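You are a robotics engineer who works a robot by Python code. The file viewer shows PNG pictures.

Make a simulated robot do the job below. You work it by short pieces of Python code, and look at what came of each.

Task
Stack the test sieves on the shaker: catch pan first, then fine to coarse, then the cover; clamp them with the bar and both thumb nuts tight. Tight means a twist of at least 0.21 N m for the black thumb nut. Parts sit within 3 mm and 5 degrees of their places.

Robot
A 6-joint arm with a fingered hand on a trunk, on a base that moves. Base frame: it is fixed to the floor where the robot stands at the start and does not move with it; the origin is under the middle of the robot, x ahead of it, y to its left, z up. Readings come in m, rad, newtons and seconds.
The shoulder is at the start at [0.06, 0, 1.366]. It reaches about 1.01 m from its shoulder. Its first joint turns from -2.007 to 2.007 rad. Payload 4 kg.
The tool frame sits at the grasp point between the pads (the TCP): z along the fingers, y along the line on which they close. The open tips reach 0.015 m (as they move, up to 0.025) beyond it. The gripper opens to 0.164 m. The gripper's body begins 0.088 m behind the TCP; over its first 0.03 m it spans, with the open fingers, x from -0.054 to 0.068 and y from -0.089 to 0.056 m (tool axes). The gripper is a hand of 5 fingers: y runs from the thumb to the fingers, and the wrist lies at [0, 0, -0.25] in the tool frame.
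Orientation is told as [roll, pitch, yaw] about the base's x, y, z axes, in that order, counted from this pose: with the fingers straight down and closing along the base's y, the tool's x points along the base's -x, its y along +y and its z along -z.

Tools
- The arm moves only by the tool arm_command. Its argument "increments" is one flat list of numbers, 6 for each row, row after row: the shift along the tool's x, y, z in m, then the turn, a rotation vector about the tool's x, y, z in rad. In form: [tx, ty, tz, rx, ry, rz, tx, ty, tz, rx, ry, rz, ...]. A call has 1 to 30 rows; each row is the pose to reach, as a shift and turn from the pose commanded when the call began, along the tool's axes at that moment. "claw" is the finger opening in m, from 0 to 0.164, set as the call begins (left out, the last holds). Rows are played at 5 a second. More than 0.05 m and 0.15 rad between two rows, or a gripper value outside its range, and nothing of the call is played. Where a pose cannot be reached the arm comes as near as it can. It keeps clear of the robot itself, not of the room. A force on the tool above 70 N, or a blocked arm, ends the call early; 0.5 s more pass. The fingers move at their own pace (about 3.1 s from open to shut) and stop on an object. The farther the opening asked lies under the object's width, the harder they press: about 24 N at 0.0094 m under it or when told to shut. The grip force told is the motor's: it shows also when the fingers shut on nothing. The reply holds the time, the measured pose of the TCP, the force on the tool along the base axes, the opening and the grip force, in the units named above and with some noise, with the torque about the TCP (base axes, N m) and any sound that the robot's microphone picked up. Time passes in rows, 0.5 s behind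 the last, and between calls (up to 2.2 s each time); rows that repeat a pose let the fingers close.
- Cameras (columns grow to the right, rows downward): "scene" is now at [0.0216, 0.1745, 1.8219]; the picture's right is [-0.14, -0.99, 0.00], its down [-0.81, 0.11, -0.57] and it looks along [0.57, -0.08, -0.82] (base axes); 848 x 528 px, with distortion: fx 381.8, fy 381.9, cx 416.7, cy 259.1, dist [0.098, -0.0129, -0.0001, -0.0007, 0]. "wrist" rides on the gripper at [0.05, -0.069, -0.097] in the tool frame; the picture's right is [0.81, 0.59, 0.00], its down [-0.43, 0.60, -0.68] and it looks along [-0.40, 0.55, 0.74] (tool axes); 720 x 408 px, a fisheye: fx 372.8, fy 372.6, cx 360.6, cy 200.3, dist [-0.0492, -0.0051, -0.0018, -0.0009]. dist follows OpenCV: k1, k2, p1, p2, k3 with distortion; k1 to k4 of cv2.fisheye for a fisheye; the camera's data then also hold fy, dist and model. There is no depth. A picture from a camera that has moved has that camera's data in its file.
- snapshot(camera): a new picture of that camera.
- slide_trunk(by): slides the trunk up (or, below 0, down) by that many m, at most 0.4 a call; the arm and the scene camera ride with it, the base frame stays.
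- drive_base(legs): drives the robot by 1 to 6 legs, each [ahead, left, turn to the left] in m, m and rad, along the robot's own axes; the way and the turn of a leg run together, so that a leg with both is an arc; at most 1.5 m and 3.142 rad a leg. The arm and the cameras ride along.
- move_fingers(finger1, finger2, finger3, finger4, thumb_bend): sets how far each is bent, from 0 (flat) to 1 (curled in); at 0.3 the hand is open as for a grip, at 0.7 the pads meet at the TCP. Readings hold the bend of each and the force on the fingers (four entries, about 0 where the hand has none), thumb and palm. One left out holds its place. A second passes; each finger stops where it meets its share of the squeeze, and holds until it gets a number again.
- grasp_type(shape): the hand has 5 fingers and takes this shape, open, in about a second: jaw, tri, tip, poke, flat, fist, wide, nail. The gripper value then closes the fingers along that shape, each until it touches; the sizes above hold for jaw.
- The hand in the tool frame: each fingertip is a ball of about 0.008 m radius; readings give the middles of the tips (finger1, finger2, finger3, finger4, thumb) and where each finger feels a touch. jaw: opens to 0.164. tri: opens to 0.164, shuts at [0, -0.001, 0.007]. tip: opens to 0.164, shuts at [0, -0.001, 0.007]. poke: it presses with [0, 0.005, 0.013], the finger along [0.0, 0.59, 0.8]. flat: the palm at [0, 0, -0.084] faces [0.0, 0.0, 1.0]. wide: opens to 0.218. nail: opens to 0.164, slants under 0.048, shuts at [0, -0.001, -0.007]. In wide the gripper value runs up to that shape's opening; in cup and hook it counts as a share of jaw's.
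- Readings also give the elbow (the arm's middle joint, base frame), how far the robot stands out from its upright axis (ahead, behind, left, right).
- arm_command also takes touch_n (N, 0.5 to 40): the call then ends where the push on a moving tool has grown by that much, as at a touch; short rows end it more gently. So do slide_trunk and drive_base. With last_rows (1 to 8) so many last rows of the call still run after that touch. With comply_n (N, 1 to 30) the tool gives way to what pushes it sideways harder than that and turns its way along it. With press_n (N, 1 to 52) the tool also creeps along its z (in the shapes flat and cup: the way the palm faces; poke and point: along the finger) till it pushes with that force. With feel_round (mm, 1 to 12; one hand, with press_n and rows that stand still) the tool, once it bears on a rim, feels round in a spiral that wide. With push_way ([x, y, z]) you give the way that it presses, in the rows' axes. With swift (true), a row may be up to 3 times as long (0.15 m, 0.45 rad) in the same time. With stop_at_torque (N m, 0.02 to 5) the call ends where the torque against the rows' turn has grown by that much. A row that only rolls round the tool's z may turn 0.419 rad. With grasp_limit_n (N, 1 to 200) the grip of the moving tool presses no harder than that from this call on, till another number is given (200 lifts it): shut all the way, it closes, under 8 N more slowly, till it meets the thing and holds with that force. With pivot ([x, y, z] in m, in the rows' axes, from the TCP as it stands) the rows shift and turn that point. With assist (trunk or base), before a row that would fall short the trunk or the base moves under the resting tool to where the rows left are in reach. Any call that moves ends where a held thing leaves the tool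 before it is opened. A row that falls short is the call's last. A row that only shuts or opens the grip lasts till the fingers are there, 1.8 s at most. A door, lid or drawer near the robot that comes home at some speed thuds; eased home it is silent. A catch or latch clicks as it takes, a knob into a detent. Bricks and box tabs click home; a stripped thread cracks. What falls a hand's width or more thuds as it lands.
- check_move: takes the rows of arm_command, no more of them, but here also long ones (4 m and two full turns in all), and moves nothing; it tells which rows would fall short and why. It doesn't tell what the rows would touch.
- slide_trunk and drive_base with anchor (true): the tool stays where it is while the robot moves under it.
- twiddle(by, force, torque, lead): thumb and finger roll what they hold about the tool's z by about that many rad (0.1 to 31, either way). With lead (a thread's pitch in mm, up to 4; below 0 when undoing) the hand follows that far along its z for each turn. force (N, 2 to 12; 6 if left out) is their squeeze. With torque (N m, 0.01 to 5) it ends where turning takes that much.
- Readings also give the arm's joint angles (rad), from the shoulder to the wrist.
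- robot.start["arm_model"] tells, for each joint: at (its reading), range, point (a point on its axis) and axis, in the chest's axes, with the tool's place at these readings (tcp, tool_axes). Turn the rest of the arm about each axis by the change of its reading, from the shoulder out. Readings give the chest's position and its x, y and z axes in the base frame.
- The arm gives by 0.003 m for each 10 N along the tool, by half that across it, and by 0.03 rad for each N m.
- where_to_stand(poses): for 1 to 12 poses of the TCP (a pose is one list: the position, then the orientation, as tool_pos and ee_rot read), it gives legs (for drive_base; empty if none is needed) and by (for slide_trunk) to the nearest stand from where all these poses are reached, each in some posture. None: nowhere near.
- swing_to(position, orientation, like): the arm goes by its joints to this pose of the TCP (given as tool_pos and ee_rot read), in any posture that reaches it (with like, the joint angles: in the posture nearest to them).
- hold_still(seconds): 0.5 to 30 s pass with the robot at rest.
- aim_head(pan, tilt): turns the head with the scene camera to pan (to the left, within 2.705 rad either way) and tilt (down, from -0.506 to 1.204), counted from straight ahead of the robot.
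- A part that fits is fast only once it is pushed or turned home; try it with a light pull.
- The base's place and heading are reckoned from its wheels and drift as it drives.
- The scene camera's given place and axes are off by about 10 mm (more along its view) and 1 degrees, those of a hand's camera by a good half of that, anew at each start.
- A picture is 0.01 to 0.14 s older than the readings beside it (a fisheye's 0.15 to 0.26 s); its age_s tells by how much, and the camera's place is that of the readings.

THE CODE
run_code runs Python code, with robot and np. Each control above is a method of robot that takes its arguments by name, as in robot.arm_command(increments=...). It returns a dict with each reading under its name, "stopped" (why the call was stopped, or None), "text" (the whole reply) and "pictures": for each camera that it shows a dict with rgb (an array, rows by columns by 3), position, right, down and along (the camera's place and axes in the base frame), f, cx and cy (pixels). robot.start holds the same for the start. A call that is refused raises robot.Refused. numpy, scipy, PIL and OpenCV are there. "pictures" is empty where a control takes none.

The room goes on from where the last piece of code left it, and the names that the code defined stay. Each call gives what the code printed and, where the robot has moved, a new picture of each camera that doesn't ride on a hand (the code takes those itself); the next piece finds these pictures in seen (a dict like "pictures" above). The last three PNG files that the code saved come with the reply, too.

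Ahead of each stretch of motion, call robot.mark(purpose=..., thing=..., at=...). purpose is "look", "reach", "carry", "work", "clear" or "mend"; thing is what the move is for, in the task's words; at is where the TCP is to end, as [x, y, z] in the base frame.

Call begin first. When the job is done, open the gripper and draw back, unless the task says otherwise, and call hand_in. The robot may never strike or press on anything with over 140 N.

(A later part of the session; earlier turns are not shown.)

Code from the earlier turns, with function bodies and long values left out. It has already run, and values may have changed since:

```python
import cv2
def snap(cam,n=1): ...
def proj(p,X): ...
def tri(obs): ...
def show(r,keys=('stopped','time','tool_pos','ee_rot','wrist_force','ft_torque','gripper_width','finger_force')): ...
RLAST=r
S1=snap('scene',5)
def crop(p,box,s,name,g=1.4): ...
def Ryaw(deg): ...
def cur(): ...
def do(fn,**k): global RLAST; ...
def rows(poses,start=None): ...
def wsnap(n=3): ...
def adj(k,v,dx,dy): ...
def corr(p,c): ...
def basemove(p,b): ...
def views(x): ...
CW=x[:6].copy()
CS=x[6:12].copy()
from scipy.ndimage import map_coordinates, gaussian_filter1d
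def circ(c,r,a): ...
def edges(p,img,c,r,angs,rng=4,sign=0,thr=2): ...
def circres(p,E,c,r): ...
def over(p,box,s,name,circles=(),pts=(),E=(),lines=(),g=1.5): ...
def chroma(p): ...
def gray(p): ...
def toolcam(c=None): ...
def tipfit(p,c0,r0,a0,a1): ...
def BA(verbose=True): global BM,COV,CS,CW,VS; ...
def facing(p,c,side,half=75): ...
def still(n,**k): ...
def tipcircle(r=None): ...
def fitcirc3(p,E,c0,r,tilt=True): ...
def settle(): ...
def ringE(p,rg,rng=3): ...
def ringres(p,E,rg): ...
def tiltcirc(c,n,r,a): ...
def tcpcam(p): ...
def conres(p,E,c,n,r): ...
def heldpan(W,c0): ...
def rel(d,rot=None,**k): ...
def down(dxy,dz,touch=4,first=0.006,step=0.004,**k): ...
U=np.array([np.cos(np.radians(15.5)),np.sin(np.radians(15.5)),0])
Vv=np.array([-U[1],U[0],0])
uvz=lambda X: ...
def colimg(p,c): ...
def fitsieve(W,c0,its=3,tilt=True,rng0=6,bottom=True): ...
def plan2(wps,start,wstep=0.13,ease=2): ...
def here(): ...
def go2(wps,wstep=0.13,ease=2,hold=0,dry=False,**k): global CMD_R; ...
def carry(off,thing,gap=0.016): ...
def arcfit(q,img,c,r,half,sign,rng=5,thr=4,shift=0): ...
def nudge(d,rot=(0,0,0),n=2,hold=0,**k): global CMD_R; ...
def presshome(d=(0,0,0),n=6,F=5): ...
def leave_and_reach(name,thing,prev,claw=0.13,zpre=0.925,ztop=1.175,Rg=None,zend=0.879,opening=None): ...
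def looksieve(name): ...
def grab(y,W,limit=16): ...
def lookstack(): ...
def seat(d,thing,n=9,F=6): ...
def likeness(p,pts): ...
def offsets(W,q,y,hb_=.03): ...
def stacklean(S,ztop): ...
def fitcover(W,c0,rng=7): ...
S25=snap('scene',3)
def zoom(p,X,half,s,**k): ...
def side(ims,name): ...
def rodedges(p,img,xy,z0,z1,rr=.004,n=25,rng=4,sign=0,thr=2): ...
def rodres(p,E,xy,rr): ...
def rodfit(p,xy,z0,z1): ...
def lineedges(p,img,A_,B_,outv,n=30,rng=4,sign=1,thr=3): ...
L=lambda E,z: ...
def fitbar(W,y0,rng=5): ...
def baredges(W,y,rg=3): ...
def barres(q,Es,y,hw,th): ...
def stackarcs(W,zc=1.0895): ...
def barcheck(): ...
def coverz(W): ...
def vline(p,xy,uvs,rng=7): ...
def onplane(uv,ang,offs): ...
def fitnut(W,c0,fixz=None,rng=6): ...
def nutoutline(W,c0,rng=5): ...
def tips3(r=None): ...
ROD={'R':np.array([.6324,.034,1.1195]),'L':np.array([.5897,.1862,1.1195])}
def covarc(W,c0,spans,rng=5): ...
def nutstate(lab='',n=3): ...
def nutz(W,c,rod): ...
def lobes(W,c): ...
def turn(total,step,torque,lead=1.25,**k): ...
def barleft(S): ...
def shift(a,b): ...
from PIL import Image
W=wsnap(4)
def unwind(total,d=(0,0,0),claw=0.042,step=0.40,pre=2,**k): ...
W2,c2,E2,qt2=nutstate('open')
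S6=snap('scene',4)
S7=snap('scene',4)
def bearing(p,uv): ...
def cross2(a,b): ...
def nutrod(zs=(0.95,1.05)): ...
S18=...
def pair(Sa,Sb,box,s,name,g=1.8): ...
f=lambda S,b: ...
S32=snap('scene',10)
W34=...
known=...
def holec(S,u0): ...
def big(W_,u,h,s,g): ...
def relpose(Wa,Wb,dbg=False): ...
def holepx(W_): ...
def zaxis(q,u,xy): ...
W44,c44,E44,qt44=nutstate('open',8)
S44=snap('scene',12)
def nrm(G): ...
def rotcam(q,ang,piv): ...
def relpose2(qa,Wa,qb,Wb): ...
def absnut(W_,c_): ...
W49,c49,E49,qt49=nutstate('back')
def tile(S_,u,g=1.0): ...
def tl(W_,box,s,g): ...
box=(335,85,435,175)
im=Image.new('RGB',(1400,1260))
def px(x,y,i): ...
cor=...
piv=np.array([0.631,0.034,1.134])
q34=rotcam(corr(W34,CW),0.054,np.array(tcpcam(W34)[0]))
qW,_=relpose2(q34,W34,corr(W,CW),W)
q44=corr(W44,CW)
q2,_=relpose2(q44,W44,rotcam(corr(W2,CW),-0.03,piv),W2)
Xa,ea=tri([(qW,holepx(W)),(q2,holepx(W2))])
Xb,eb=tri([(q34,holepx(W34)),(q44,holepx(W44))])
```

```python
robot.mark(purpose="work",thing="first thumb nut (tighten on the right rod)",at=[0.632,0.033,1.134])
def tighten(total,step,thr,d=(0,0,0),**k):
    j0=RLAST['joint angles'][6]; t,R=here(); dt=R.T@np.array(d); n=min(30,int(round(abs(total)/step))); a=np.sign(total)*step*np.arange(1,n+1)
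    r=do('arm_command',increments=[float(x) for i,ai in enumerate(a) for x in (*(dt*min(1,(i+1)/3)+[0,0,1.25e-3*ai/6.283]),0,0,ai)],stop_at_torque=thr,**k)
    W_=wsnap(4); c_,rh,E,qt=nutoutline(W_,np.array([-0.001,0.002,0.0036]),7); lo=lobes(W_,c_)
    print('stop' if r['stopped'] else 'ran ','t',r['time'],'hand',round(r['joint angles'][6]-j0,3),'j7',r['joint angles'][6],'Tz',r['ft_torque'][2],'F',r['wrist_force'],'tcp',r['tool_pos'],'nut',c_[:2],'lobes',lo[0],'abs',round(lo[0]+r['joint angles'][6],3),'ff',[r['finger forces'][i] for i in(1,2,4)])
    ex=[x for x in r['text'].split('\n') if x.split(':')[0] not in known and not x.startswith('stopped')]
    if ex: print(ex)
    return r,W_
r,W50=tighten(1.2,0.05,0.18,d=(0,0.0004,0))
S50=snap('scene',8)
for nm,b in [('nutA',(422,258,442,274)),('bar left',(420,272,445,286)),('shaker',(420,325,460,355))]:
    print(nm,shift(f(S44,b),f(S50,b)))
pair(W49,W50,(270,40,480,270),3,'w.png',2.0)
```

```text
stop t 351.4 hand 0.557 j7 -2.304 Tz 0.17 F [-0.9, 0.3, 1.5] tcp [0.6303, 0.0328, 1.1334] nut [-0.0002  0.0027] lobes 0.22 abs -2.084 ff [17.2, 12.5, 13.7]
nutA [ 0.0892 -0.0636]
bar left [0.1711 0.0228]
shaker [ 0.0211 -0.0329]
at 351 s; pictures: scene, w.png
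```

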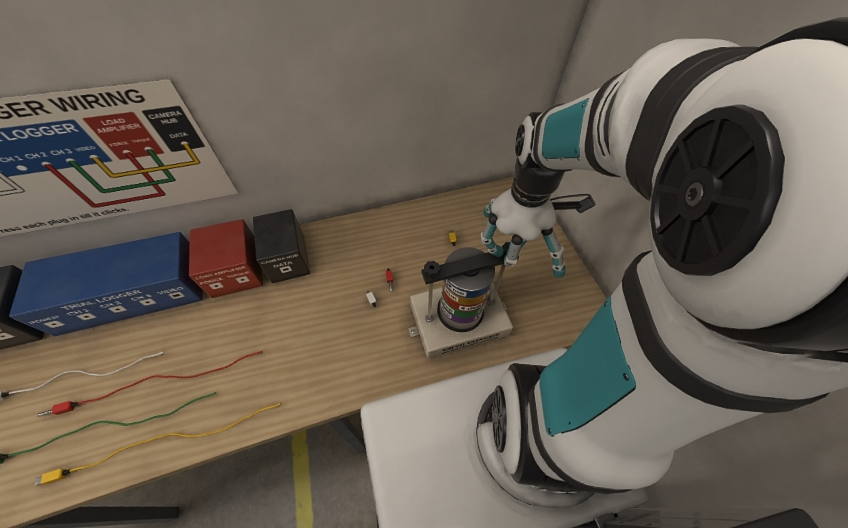

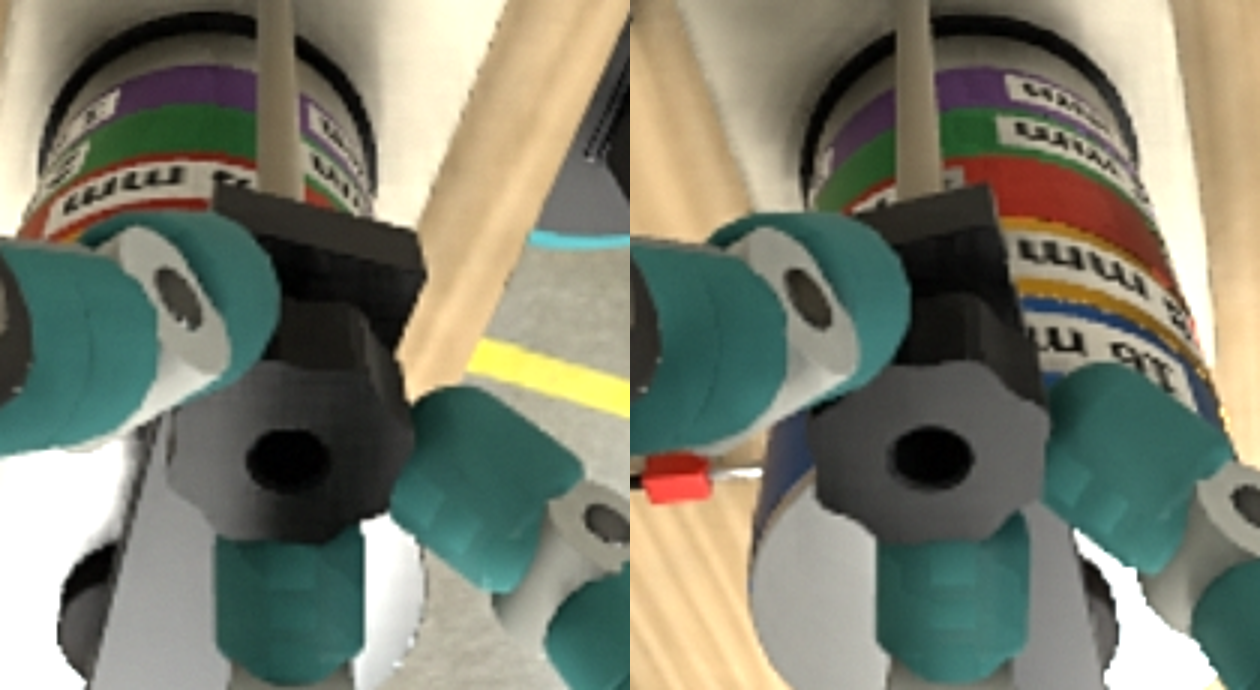

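```python
def rect(q_,W_,z,ur=(0.590,0.646),vr=(-0.16,0.05),res=0.0002,g=1.6):
    uu=np.arange(*ur,res); vv=np.arange(*vr,res); A,B=np.meshgrid(uu,vv)
    X=A.ravel()[:,None]*np.r_[U[:2],0]+B.ravel()[:,None]*np.r_[Vv[:2],0]+[0,0,z]
    p=proj(q_,X).astype(np.float32).reshape(*A.shape,2)
    return np.clip(255*(cv2.remap(W_['rgb'],p[...,0],p[...,1],cv2.INTER_CUBIC)/255.)**(1/g),0,255).astype(np.uint8),uu,vv
Ra,uu,vv=rect(q2,W2,1.1121); Rb_,_,_=rect(q44,W44,1.1121)
s32=corr(S32,CS); 
Rc,_,_=rect(s32,S32,1.1121); d_=shift(f(S32,(425,330,470,358)),f(S44,(425,330,470,358))); print('ref',d_)
Rd,_,_=rect(s32,S44,1.1121)
Image.fromarray(np.hstack([Ra,Rb_,Rc,Rd])).save('w.png')
def edgeu(Rr,v0,u0,sg,w=0.003):
    i=np.argmin(abs(vv-v0)); pr=Rr[i-15:i+16].mean((0,2)); d=gaussian_filter1d(pr,2,order=1)*sg; m=abs(uu-u0)<w; j=np.where(m)[0][np.argmax(d[m])]; return uu[j]+0.0002*0.5*(d[j-1]-d[j+1])/(d[j-1]-2*d[j]+d[j+1])
for v0 in(-0.04,-0.025,-0.012,0.0):
    print(v0,'wrist near edge',[round(edgeu(Rr,v0,0.604,-1)*1e3,2) for Rr in(Ra,Rb_)],'far edge',[round(edgeu(Rr,v0,0.632,-1)*1e3,2) for Rr in(Ra,Rb_)],'scene far',[round(edgeu(Rr,v0,0.632,1,.005)*1e3,2) for Rr in(Rc,Rd)])
```

```text
ref [-0.0532 -0.0282]
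-0.04 wrist near edge [np.float64(603.09), np.float64(603.18)] far edge [np.float64(630.72), np.float64(630.3)] scene far [np.float64(635.89), np.float64(634.18)]
-0.025 wrist near edge [np.float64(603.01), np.float64(603.0)] far edge [np.float64(630.72), np.float64(630.18)] scene far [np.float64(635.49), np.float64(634.03)]
-0.012 wrist near edge [np.float64(602.87), np.float64(603.15)] far edge [np.float64(630.63), np.float64(629.83)] scene far [np.float64(635.98), np.float64(634.34)]
0.0 wrist near edge [np.float64(602.85), np.float64(603.02)] far edge [np.float64(630.63), np.float64(629.3)] scene far [np.float64(635.4), np.float64(633.38)]
at 351 s; pictures: w.png
```

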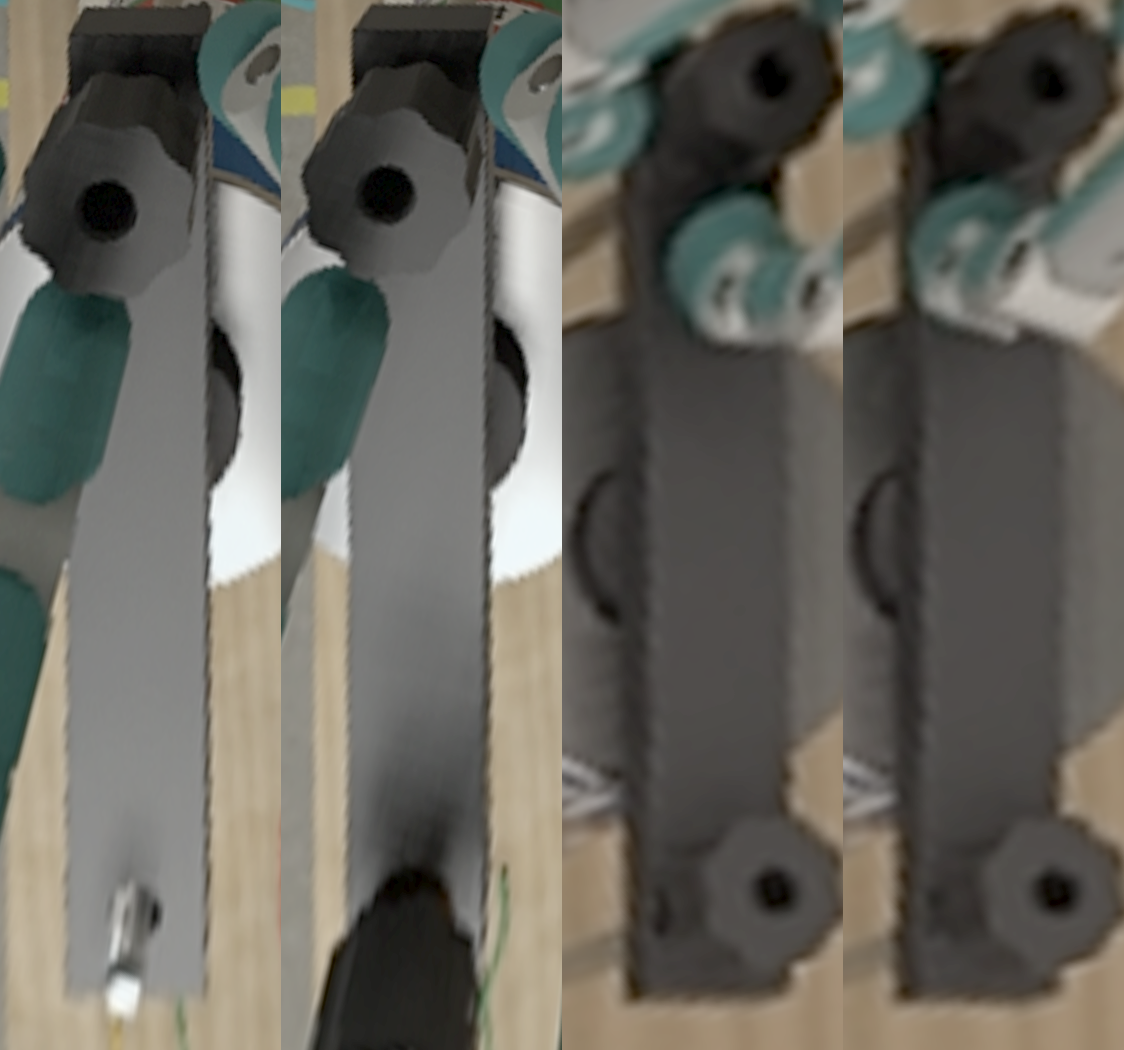

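```python
r,W51=tighten(0.4,0.025,0.15)
print(r['fingertips'])
pair(W50,W51,(270,40,480,270),3,'w.png',2.0)
```

```text
stop t 352.9 hand 0.068 j7 -2.236 Tz 0.35 F [-1.7, -0.6, 1.6] tcp [0.6298, 0.0324, 1.1334] nut [-0.0006  0.0027] lobes 0.218 abs -2.018 ff [17.9, 13.5, 14.6]
[[0.089, -0.0289, 0.0054], [0.0122, 0.0139, 0.0061], [-0.0092, 0.0185, 0.0044], [-0.0888, -0.0298, 0.0045], [-0.0009, -0.018, 0.0049]]
at 353 s; pictures: scene, w.png
```

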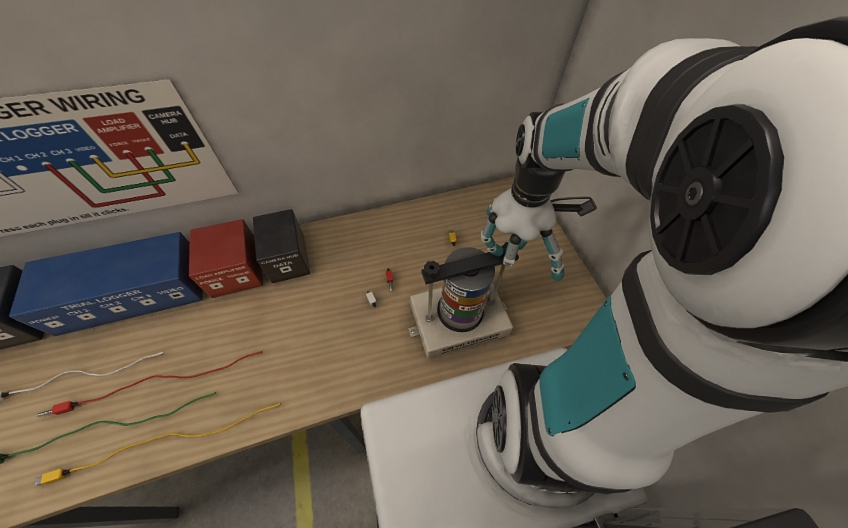

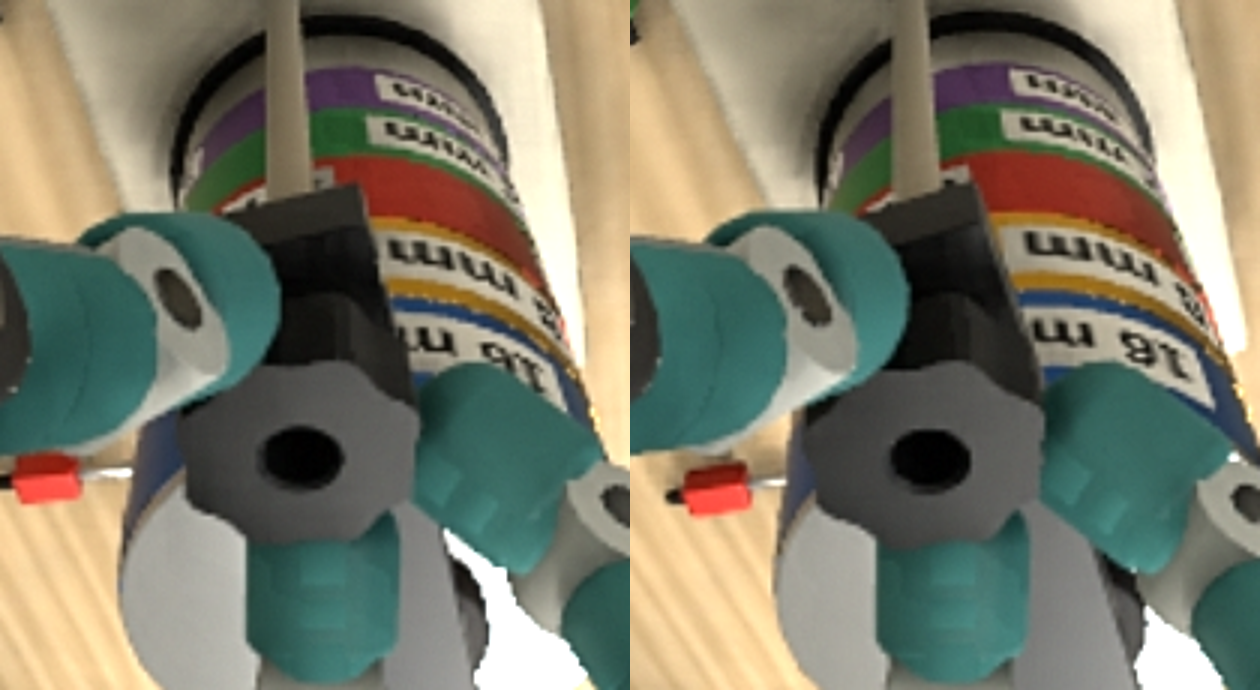

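```python
CMD_R=None
t,R=here(); p0=np.array(RLAST['tool_pos']); pm=0.5*(t+p0+[0.001,0,0])
pL=np.array([0.5898,0.1850,1.1358]); dl=pL-pm; print(t,p0,dl)
Rl=Ryaw(np.degrees(0.58))
robot.mark(purpose="reach",thing="second thumb nut (run it down after the bar sank)",at=[float(x) for x in pL])
tg=t+dl
ps=[(t,R),(t,R)]+plan2([(t+[0,0,0.034],R,0.015,0.012),(tg+[0,0,0.032],Rl,0.035,0.012),(tg,Rl,0.011,0)],(t,R),0.14,2); ps+=[ps[-1]]*2
print(len(ps),robot.check_move(increments=rows(ps,(t,R)))['text'].split('\n')[0])
r=do('arm_command',increments=rows(ps,(t,R)),claw=0.047); show(r)
W52,c52,E52,qt52=nutstate('at A',5); print(lobes(W52,c52)); S52=snap('scene',10)
ref=shift(f(S7,(425,330,470,358)),f(S52,(425,330,470,358))); print('B',holec(S52,(510,247))-ref)
crop(W52,(250,40,490,280),4,'w.png',1.6); pair(S18,S52,(410,230,530,340),6,'s.png',2.0)
```

```text
[0.6316 0.0314 1.1336] [0.6298 0.0324 1.1334] [-0.0414  0.1531  0.0023]
16 every row is in reach
{'stopped': None, 'time': 357.3, 'tool_pos': [0.5906, 0.1873, 1.1369], 'ee_rot': [0.004, -0.001, 0.569], 'wrist_force': [0.1, 0.0, -0.1], 'ft_torque': [-0.01, -0.02, -0.04], 'gripper_width': 0.047, 'finger_force': 0.0}
   ['mean force: [0.14, -0.03, 0.1]', "joints allow a turn about the tool's z of: [4.712, -1.222]"]
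at A tcp [0.5905 0.1864 1.1359] [0.0024 0.0012 0.5695] nut [ 0.0036 -0.0006  0.0036] 0.0048
(np.float64(0.05), np.float64(0.00073))
B [509.8223 248.0694]
at 357 s; pictures: scene, w.png, s.png
```

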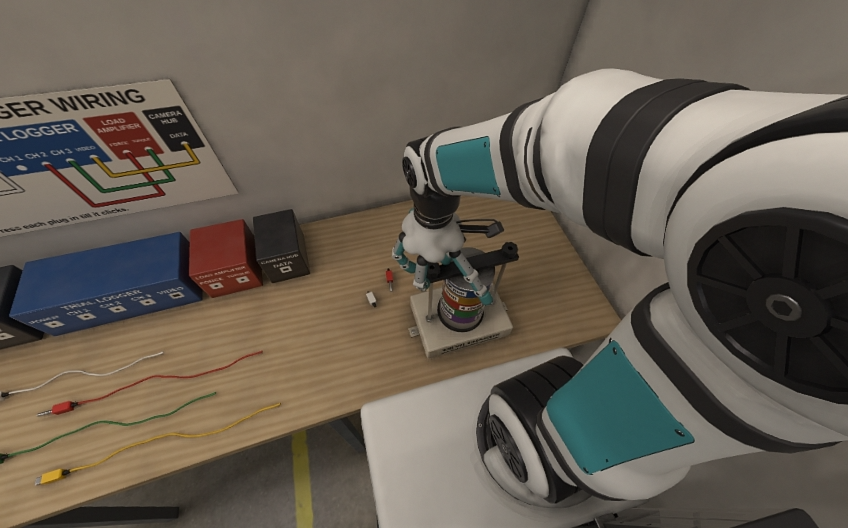

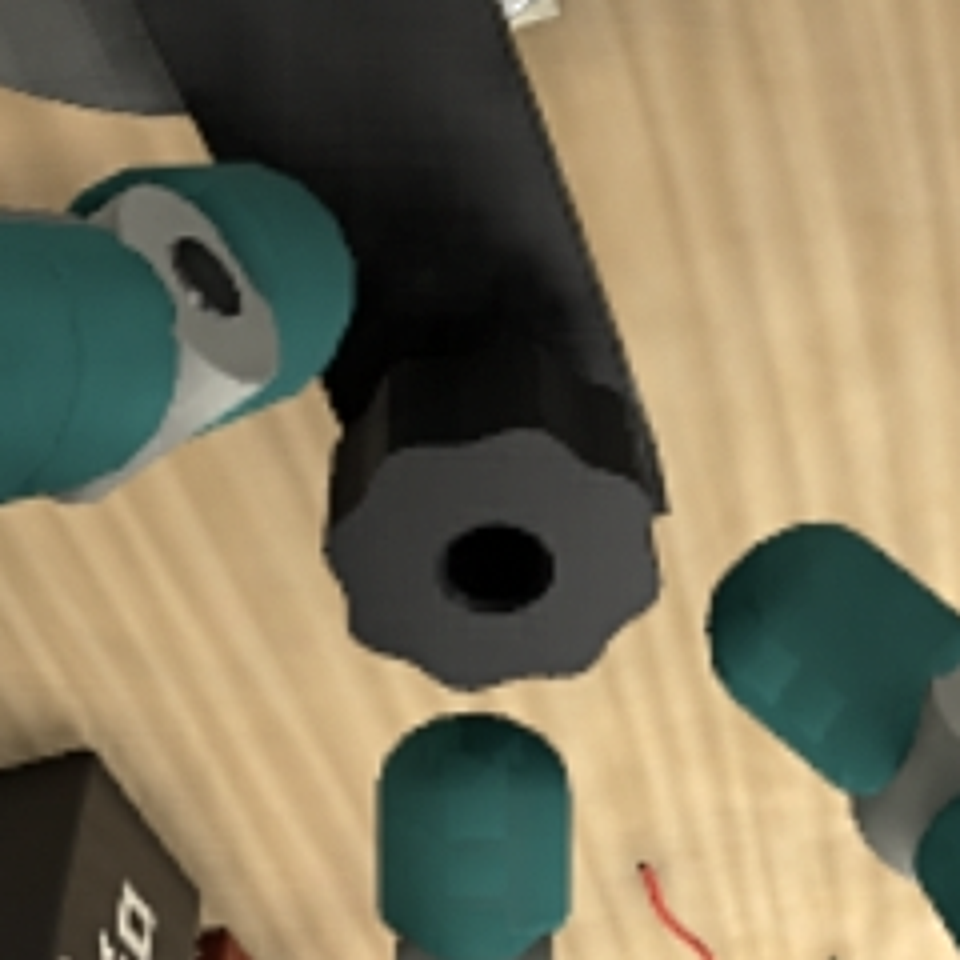

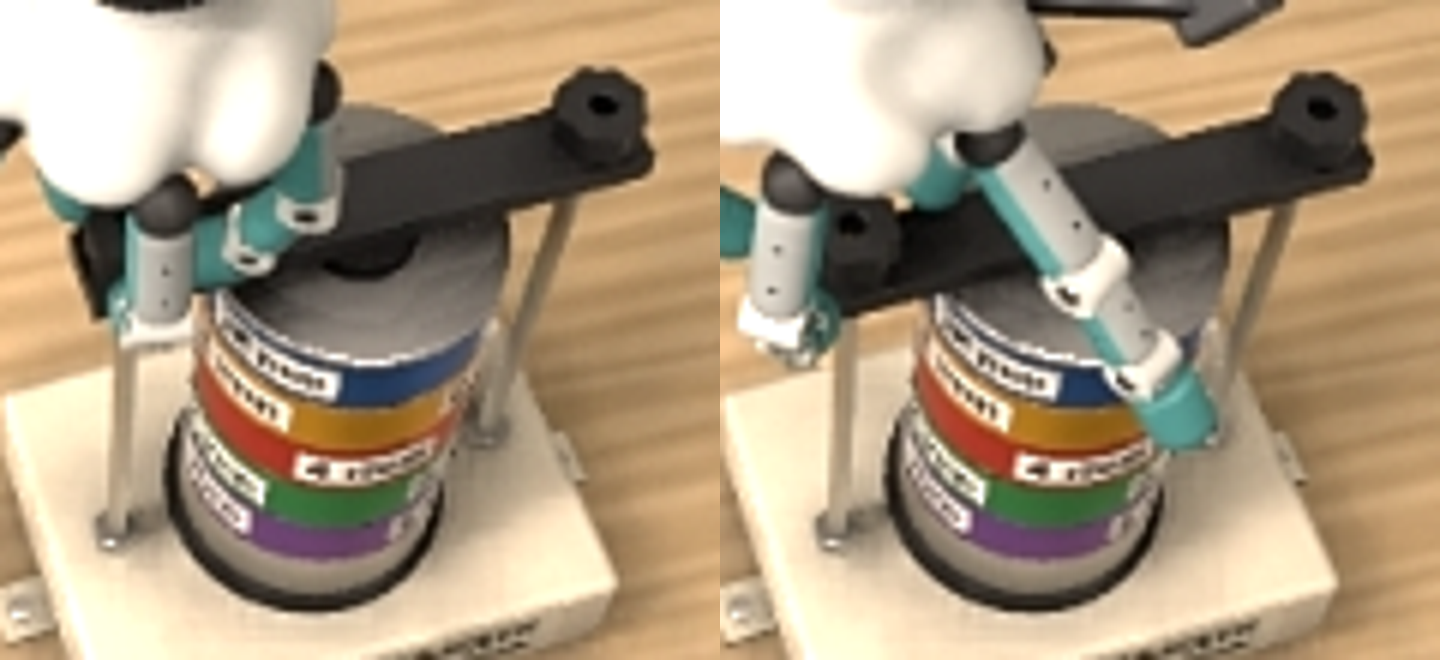

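```python
robot.mark(purpose="work",thing="second thumb nut (run it down to the bar)",at=[0.590,0.185,1.135])
dd=[0.0028,-0.001,0.001]
r=do('arm_command',increments=([x*0.7 for x in dd]+[0,0,0])+(dd+[0,0,0])*3,claw=0.012,grasp_limit_n=12); show(r); print(r['finger forces'])
if r['finger_force']<7:
    r=still(1); show(r); print(r['finger forces'])
W53,c53,E53,qt53=nutstate('gripped'); print(lobes(W53,c53),r['fingertips'],absnut(W53,c53))
if r['finger_force']>7:
    r=turn(4.65,0.2,0.13,lead=1.25)
    W54,c54,E54,qt54=nutstate('turned'); print(lobes(W54,c54),r['fingertips'],absnut(W54,c54)); S54=snap('scene',8)
    pair(W53,W54,(270,40,480,270),3,'w.png',2.0)
    pair(S52,S54,(410,230,530,340),6,'s.png',2.0)
    for nm,b in [('bar right',(484,250,502,266)),('bar end',(505,252,524,262)),('shaker',(420,325,460,355))]:
        print(nm,shift(f(S52,b),f(S54,b)))
```

```text
{'stopped': None, 'time': 359.3, 'tool_pos': [0.589, 0.1835, 1.1351], 'ee_rot': [0.004, -0.001, 0.569], 'wrist_force': [-0.1, 1.6, -0.1], 'ft_torque': [0.0, 0.01, 0.02], 'gripper_width': 0.026, 'finger_force': 12.0}
   ['mean force: [-0.36, 0.78, 0.2]', 'touch: [-, [0.0097, 0.0111, 0.007], [-0.0096, 0.0125, 0.0063], -, [0.0003, -0.0152, 0.0064]]', "joints allow a turn about the tool's z of: [4.712, -1.222]"]
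[0.1, 6.3, 6.2, 0.0, 9.0, 0.0]
gripped tcp [0.5886 0.1832 1.1351] [0.003  0.     0.5691] nut [-0.0004  0.0018  0.0036] 0.005
(np.float64(0.043), np.float64(0.00082)) [[0.0925, -0.0302, 0.0034], [0.0121, 0.0169, 0.007], [-0.0116, 0.0173, 0.0079], [-0.0926, -0.0304, 0.0026], [-0.0006, -0.0201, 0.0057]] -1.713
{'stopped': None, 'time': 364.7, 'tool_pos': [0.5897, 0.1837, 1.1344], 'ee_rot': [-0.007, -0.004, 2.204], 'wrist_force': [-0.6, 0.6, -0.5], 'ft_torque': [0.0, -0.01, 0.02], 'gripper_width': 0.0261, 'finger_force': 12.1}
   ['touch: [-, [0.0101, 0.0099, 0.0056], [-0.0103, 0.011, 0.0055], -, [0.0003, -0.015, 0.0064]]', "joints allow a turn about the tool's z of: [0.0, -5.76]"]
turned 4.648 [0.0, 6.0, 5.7, 0.0, 9.6, 0.1]
turned tcp [0.592  0.1846 1.1349] [-0.0078 -0.0015  2.2053] nut [-0.0013  0.0007  0.0036] 0.005
(np.float64(0.021), np.float64(0.00068)) [[0.0885, -0.029, 0.0053], [0.0122, 0.0163, 0.006], [-0.0125, 0.0159, 0.0059], [-0.0881, -0.0284, 0.0054], [0.0, -0.021, 0.0054]] 2.913
bar right [0.0261 0.0235]
bar end [ 0.0018 -0.0529]
shaker [ 0.0479 -0.0527]
at 365 s; pictures: scene, w.png, s.png
```

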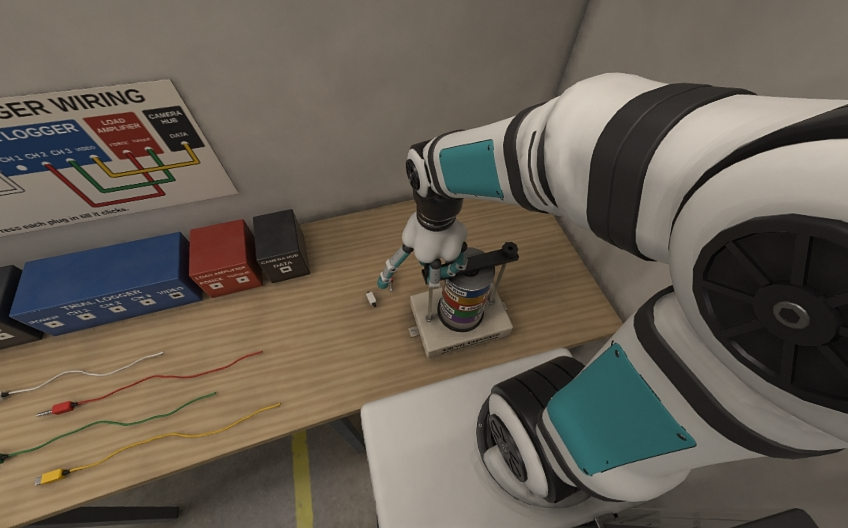

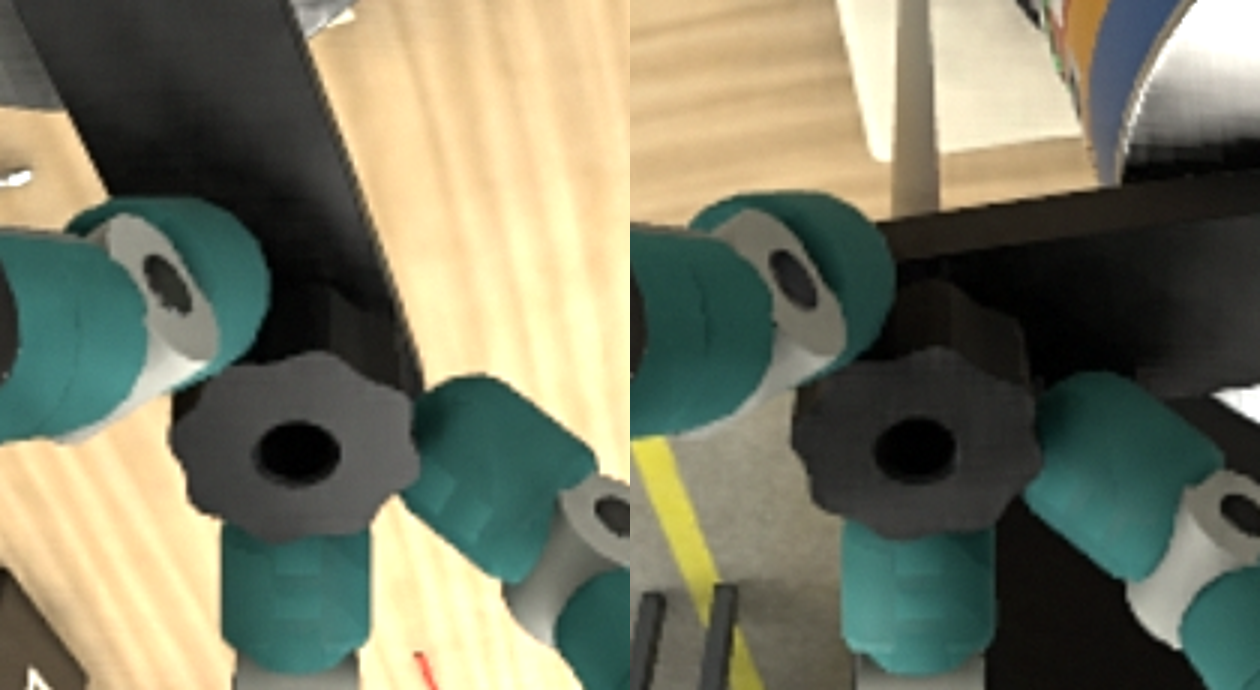

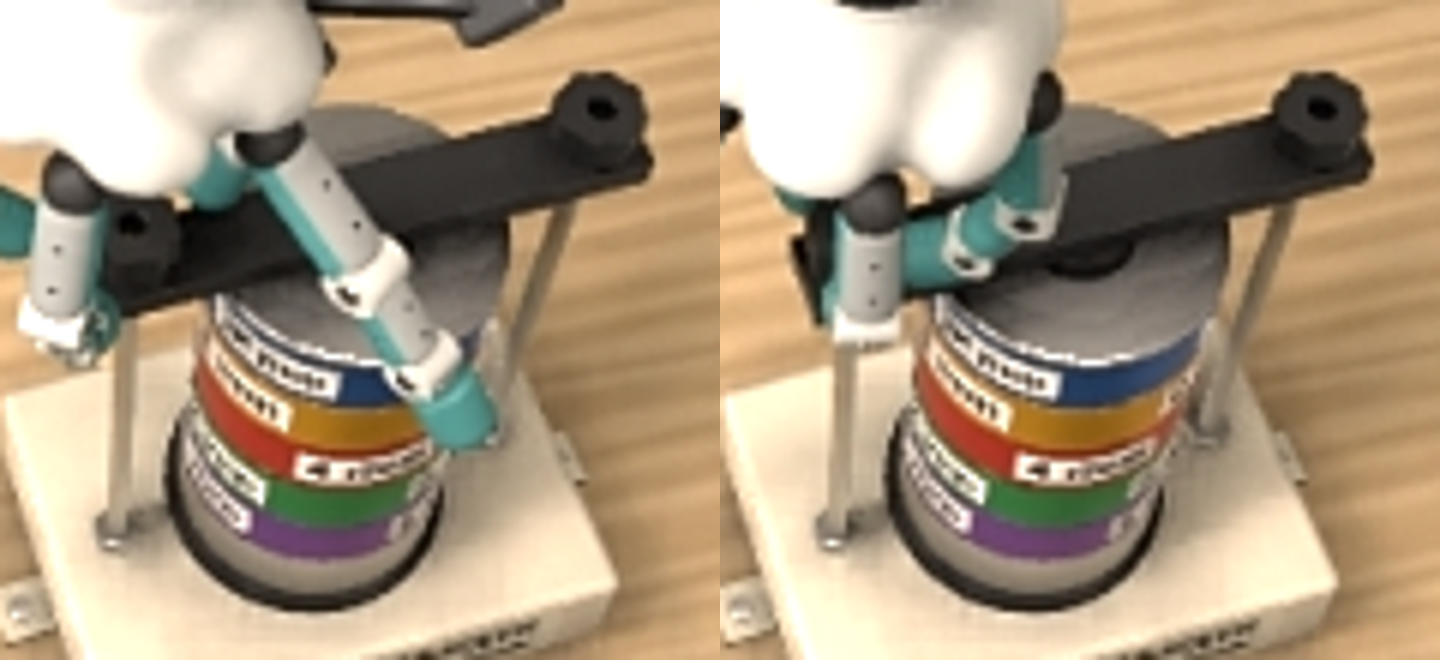

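```python
def rewind(total,d=(0,0,0),claw=0.042):
    t,R=here(); dt=R.T@np.array(d); n=int(np.ceil(total/0.41)); v=np.ones(n+1); v[0]=.5; v[-1]=.5; s_=np.cumsum(v)/v.sum()
    inc=[0.]*12+[float(x) for si in s_ for x in(*(dt*si),0,0,-total*si)]
    r=do('arm_command',increments=inc,claw=claw); show(r); return r
robot.mark(purpose="reach",thing="second thumb nut (wind the wrist back for a new grip)",at=[0.590,0.185,1.134])
r=rewind(5.7,(0,0.0003,0))
W55,c55,E55,qt55=nutstate('open'); S55=snap('scene',8)
if not r['stopped'] and np.linalg.norm(c55[:2]-[-0.0005,0.001])<0.003:
    robot.mark(purpose="work",thing="second thumb nut (run it down to the bar)",at=[0.590,0.185,1.133])
    tr=float((c55[:2]-[-0.0005,0.001])@[0.81,0.587]); dd=[0.6*tr*0.81,0.6*tr*0.587,0]
    r=do('arm_command',increments=(dd+[0,0,0])*3,claw=0.012,grasp_limit_n=12); show(r); print(r['finger forces'])
    if r['finger_force']<7:
        r=still(1); show(r); print(r['finger forces'])
    W56,c56,E56,qt56=nutstate('gripped'); print(lobes(W56,c56),absnut(W56,c56))
    if r['finger_force']>7:
        r=turn(5.68,0.2,0.13,lead=1.25)
        W57,c57,E57,qt57=nutstate('turned'); print(lobes(W57,c57),r['fingertips'],absnut(W57,c57)); S57=snap('scene',8)
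        pair(W56,W57,(270,40,480,270),3,'w.png',2.0)
        pair(S55,S57,(410,230,530,340),6,'s.png',2.0)
        for nm,b in [('bar right',(484,250,502,266)),('bar end',(505,252,524,262)),('shaker',(420,325,460,355))]:
            print(nm,shift(f(S54,b),f(S57,b)))
```

```text
{'stopped': None, 'time': 369.6, 'tool_pos': [0.5902, 0.1838, 1.1369], 'ee_rot': [-0.002, -0.004, 1.626], 'wrist_force': [0.3, -0.1, 1.0], 'ft_torque': [0.01, -0.02, -0.01], 'gripper_width': 0.0423, 'finger_force': 0.0}
   ["joints allow a turn about the tool's z of: [5.76, -0.175]"]
open tcp [0.5901 0.1836 1.1366] [-0.0014 -0.0036  1.6252] nut [-0.0008  0.0005  0.0036] 0.0049
{'stopped': None, 'time': 371.3, 'tool_pos': [0.5898, 0.1844, 1.1353], 'ee_rot': [-0.001, -0.003, 1.624], 'wrist_force': [-1.0, 0.4, 0.9], 'ft_torque': [0.0, 0.02, 0.02], 'gripper_width': 0.0245, 'finger_force': 8.5}
   ['mean force: [-1.12, -0.25, -0.13]', 'touch: [-, [0.0074, 0.0126, 0.0071], [-0.0079, 0.0123, 0.0067], -, [0.0007, -0.0138, 0.006]]', "joints allow a turn about the tool's z of: [5.76, -0.175]"]
[0.0, 4.7, 5.2, 0.0, 6.7, 0.0]
gripped tcp [0.5916 0.1837 1.1348] [-0.0012 -0.0042  1.6258] nut [-0.001   0.0008  0.0036] 0.005
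(np.float64(0.221), np.float64(0.00083)) -2.589
{'stopped': 'stopped in row 30: the torque grew by the amount asked; the commanded pose is now the measured one', 'time': 378.0, 'tool_pos': [0.5913, 0.1838, 1.1342], 'ee_rot': [0.002, -0.001, 2.301], 'wrist_force': [0.9, -1.9, 1.3], 'ft_torque': [-0.01, 0.04, 0.05], 'gripper_width': 0.0243, 'finger_force': 11.9}
   ['touch: [-, [0.0092, 0.0107, 0.0068], [-0.0071, 0.0126, 0.0069], -, [-0.0013, -0.0137, 0.0057]]', "joints allow a turn about the tool's z of: [0.175, -5.76]", 'stopped in row 30: the torque grew by the amount asked; the commanded pose is now the measured one']
turned 5.615 [0.0, 7.5, 8.5, 0.1, 10.3, 0.0]
turned tcp [0.5915 0.1849 1.134 ] [-0.0001 -0.0008  2.3004] nut [-0.0017  0.0013  0.0036] 0.0048
(np.float64(-0.007), np.float64(0.00068)) [[0.0886, -0.0295, 0.0059], [0.0127, 0.0152, 0.0069], [-0.0104, 0.0177, 0.0069], [-0.0892, -0.0283, 0.0054], [-0.0008, -0.0194, 0.006]] 2.798
bar right [-0.1129  0.1194]
bar end [-0.3205  0.2032]
shaker [-0.0988  0.1109]
at 378 s; pictures: scene, w.png, s.png
```

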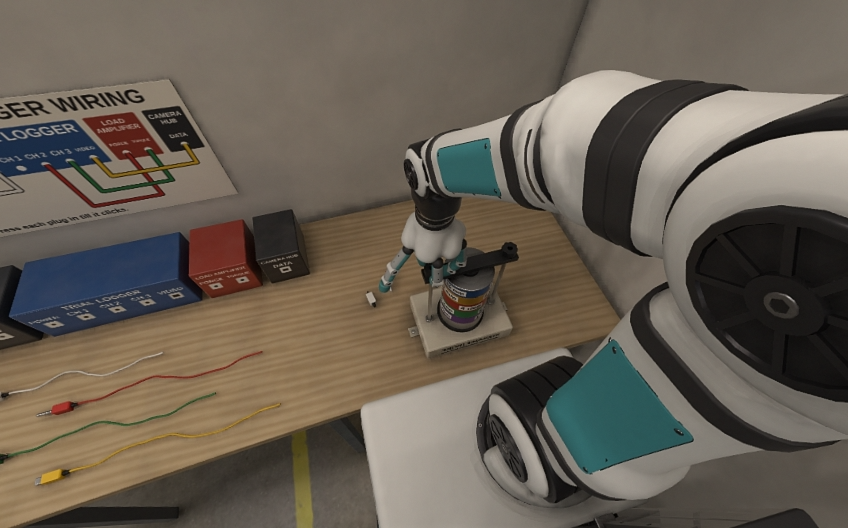

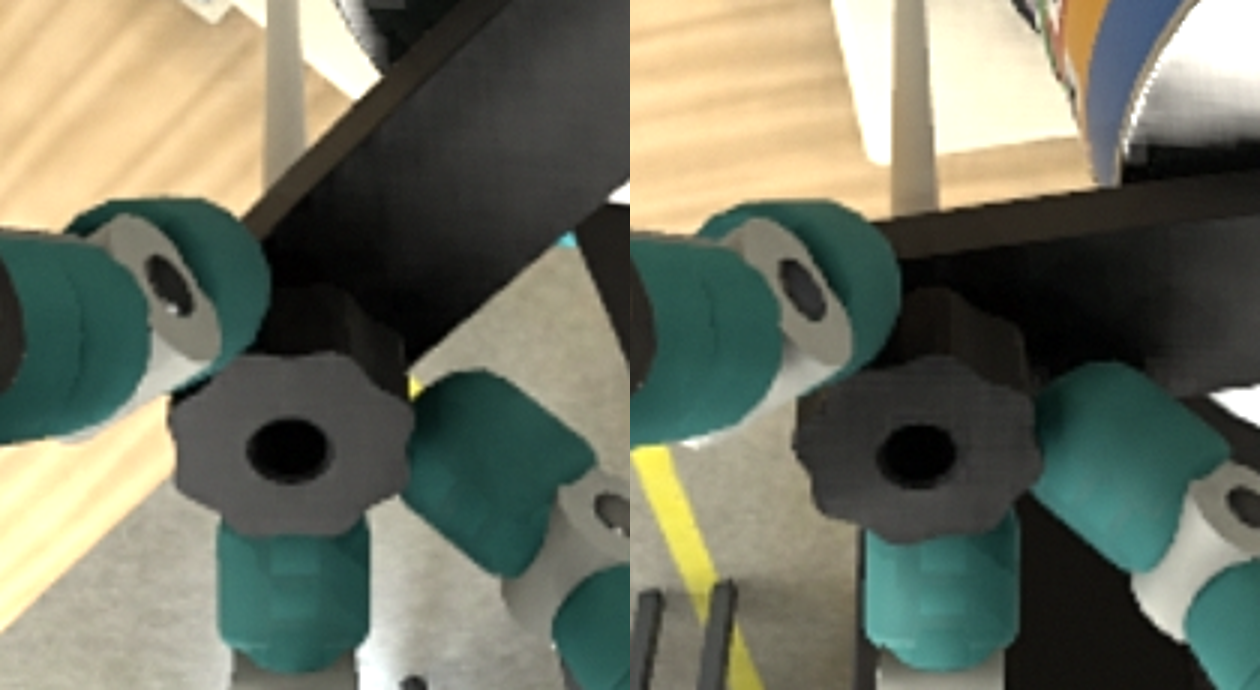

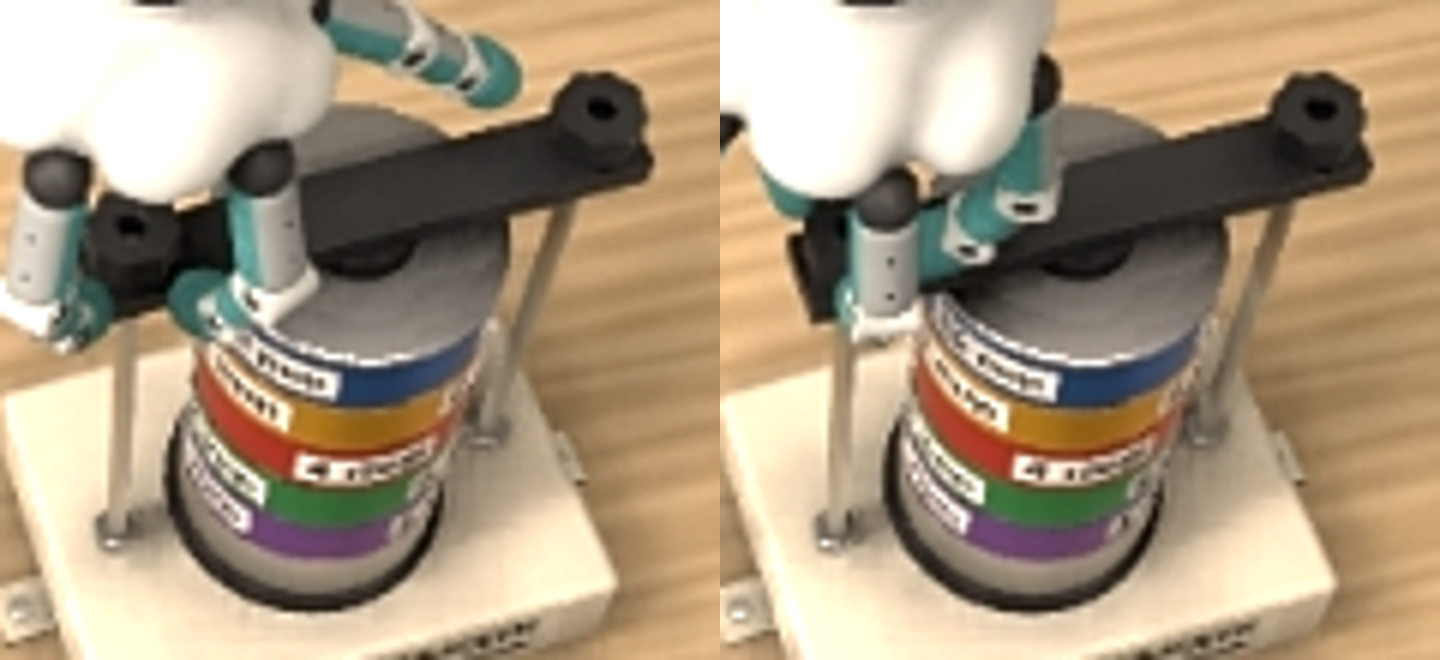

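```python
robot.mark(purpose="reach",thing="second thumb nut (wind the wrist back for a new grip)",at=[0.590,0.184,1.133])
r=rewind(1.6,(0,-0.0003,-0.0008))
W58,c58,E58,qt58=nutstate('open')
if not r['stopped'] and np.linalg.norm(c58[:2]-[-0.0005,0.0015])<0.0035:
    robot.mark(purpose="work",thing="second thumb nut (tighten on the left rod)",at=[0.590,0.184,1.133])
    tr=float((c58[:2]-[-0.0005,0.001])@[0.81,0.587]); dd=[0.6*tr*0.81,0.6*tr*0.587,0]
    r=do('arm_command',increments=(dd+[0,0,0])*4,claw=0.010,grasp_limit_n=20); show(r); print(r['finger forces'])
    if r['finger_force']<15:
        r=still(1); show(r); print(r['finger forces'])
    W59,c59,E59,qt59=nutstate('gripped'); print(lobes(W59,c59),absnut(W59,c59))
    if r['finger_force']>15:
        r,W60=tighten(1.2,0.04,0.28)
        S60=snap('scene',8)
        pair(W59,W60,(270,40,480,270),3,'w.png',2.0)
        for nm,b in [('bar right',(484,250,502,266)),('bar end',(505,252,524,262)),('shaker',(420,325,460,355))]:
            print(nm,shift(f(S54,b),f(S60,b)))
```

```text
{'stopped': None, 'time': 380.6, 'tool_pos': [0.5898, 0.1832, 1.1339], 'ee_rot': [0.0, -0.001, -2.381], 'wrist_force': [0.1, 0.4, 0.1], 'ft_torque': [-0.02, 0.03, 0.0], 'gripper_width': 0.0419, 'finger_force': 0.0}
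   ["joints allow a turn about the tool's z of: [1.745, -4.189]"]
open tcp [0.5904 0.186  1.1344] [ 0.0004 -0.0007 -2.3794] nut [-0.0001 -0.0003  0.0036] 0.0045
{'stopped': None, 'time': 382.5, 'tool_pos': [0.5876, 0.1852, 1.1336], 'ee_rot': [-0.002, -0.001, -2.386], 'wrist_force': [-1.2, -0.4, 0.6], 'ft_torque': [0.03, 0.04, 0.04], 'gripper_width': 0.0265, 'finger_force': 19.9}
   ['mean force: [-2.0, 0.43, 0.21]', 'touch: [-, [0.0103, 0.012, 0.0071], [-0.0091, 0.0108, 0.0049], -, [0.0008, -0.0137, 0.0064]]', "joints allow a turn about the tool's z of: [1.745, -4.189]"]
[0.0, 10.4, 8.9, 0.0, 18.6, 0.0]
gripped tcp [0.5895 0.1869 1.1324] [-0.0019  0.0014 -2.3838] nut [0.0002 0.0018 0.0036] 0.0044
(np.float64(0.055), np.float64(0.00071)) 1.261
stop t 385.9 hand 0.34 j7 1.546 Tz 0.3 F [0.2, -0.9, 0.4] tcp [0.591, 0.1853, 1.1326] nut [-0.0015  0.0011] lobes -0.29 abs 1.256 ff [8.7, 13.8, 16.6]
bar right [0.1467 0.0548]
bar end [0.0467 0.1883]
shaker [-0.0388  0.0427]
at 386 s; pictures: scene, w.png
```

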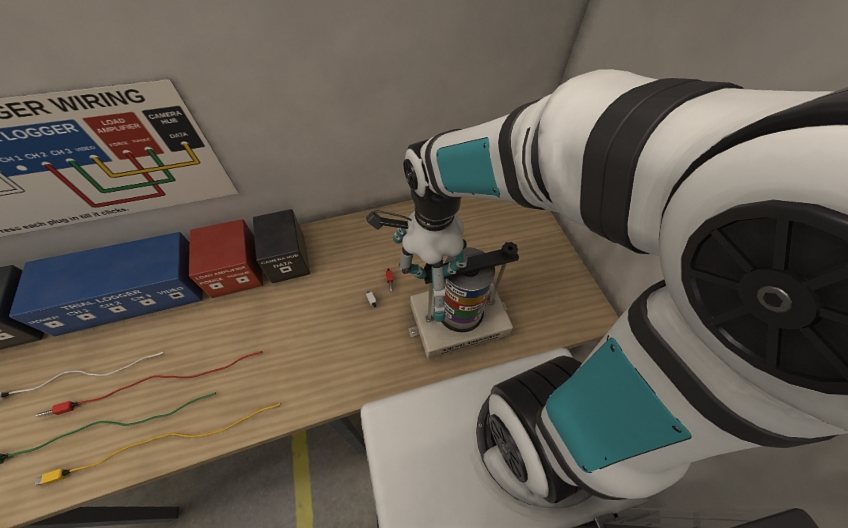

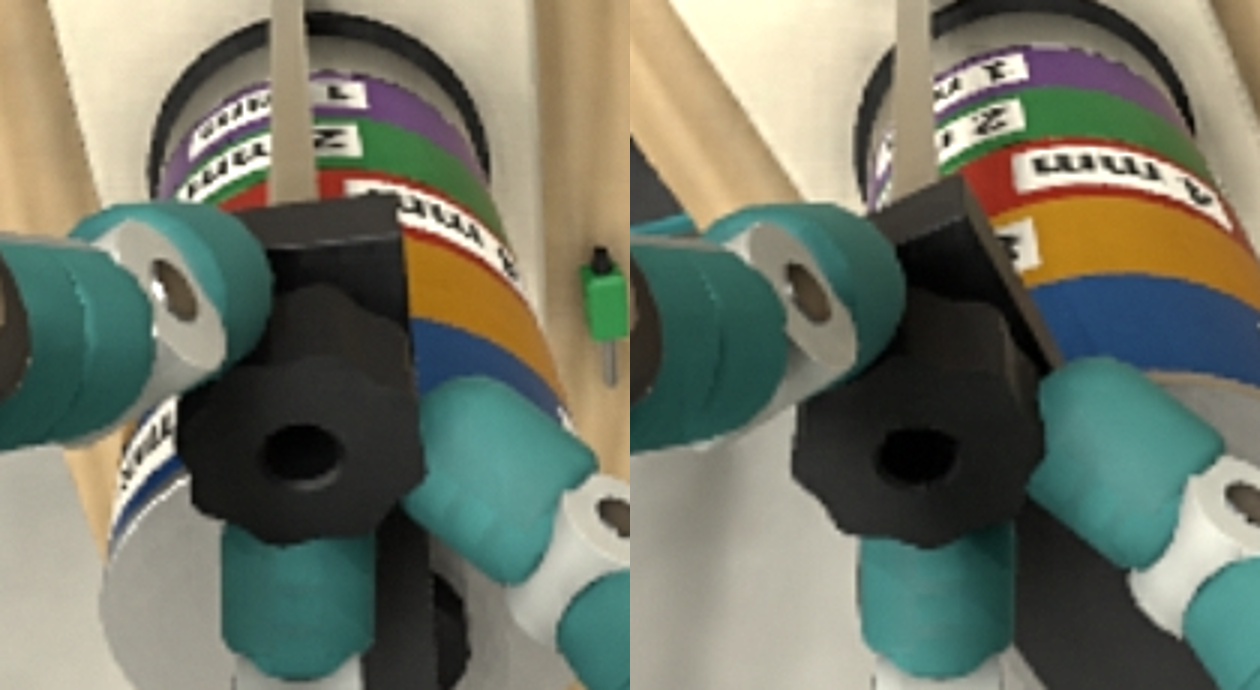

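```python
r,W61=tighten(0.3,0.02,0.06)
S61=snap('scene',8)
for nm,b in [('bar right',(484,250,502,266)),('bar end',(505,252,524,262)),('shaker',(420,325,460,355))]:
    print(nm,shift(f(S54,b),f(S61,b)))
print(r['fingertips'],r['ee_rot'])
pair(W60,W61,(270,40,480,270),3,'w.png',2.0)
```

```text
stop t 390.2 hand 0.226 j7 1.772 Tz 0.34 F [-1.5, 1.5, 0.6] tcp [0.5884, 0.1869, 1.1321] nut [-0.0002  0.0031] lobes 0.271 abs 2.043 ff [17.7, 14.1, 15.2]
bar right [-0.0999 -0.0449]
bar end [0.0823 0.1004]
shaker [-0.0207 -0.0194]
[[0.0891, -0.0294, 0.0048], [0.0139, 0.0148, 0.0054], [-0.0125, 0.0162, 0.0056], [-0.0898, -0.0297, 0.0053], [-0.0004, -0.0169, 0.0069]] [0.003, -0.004, -2.941]
at 390 s; pictures: scene, w.png
```

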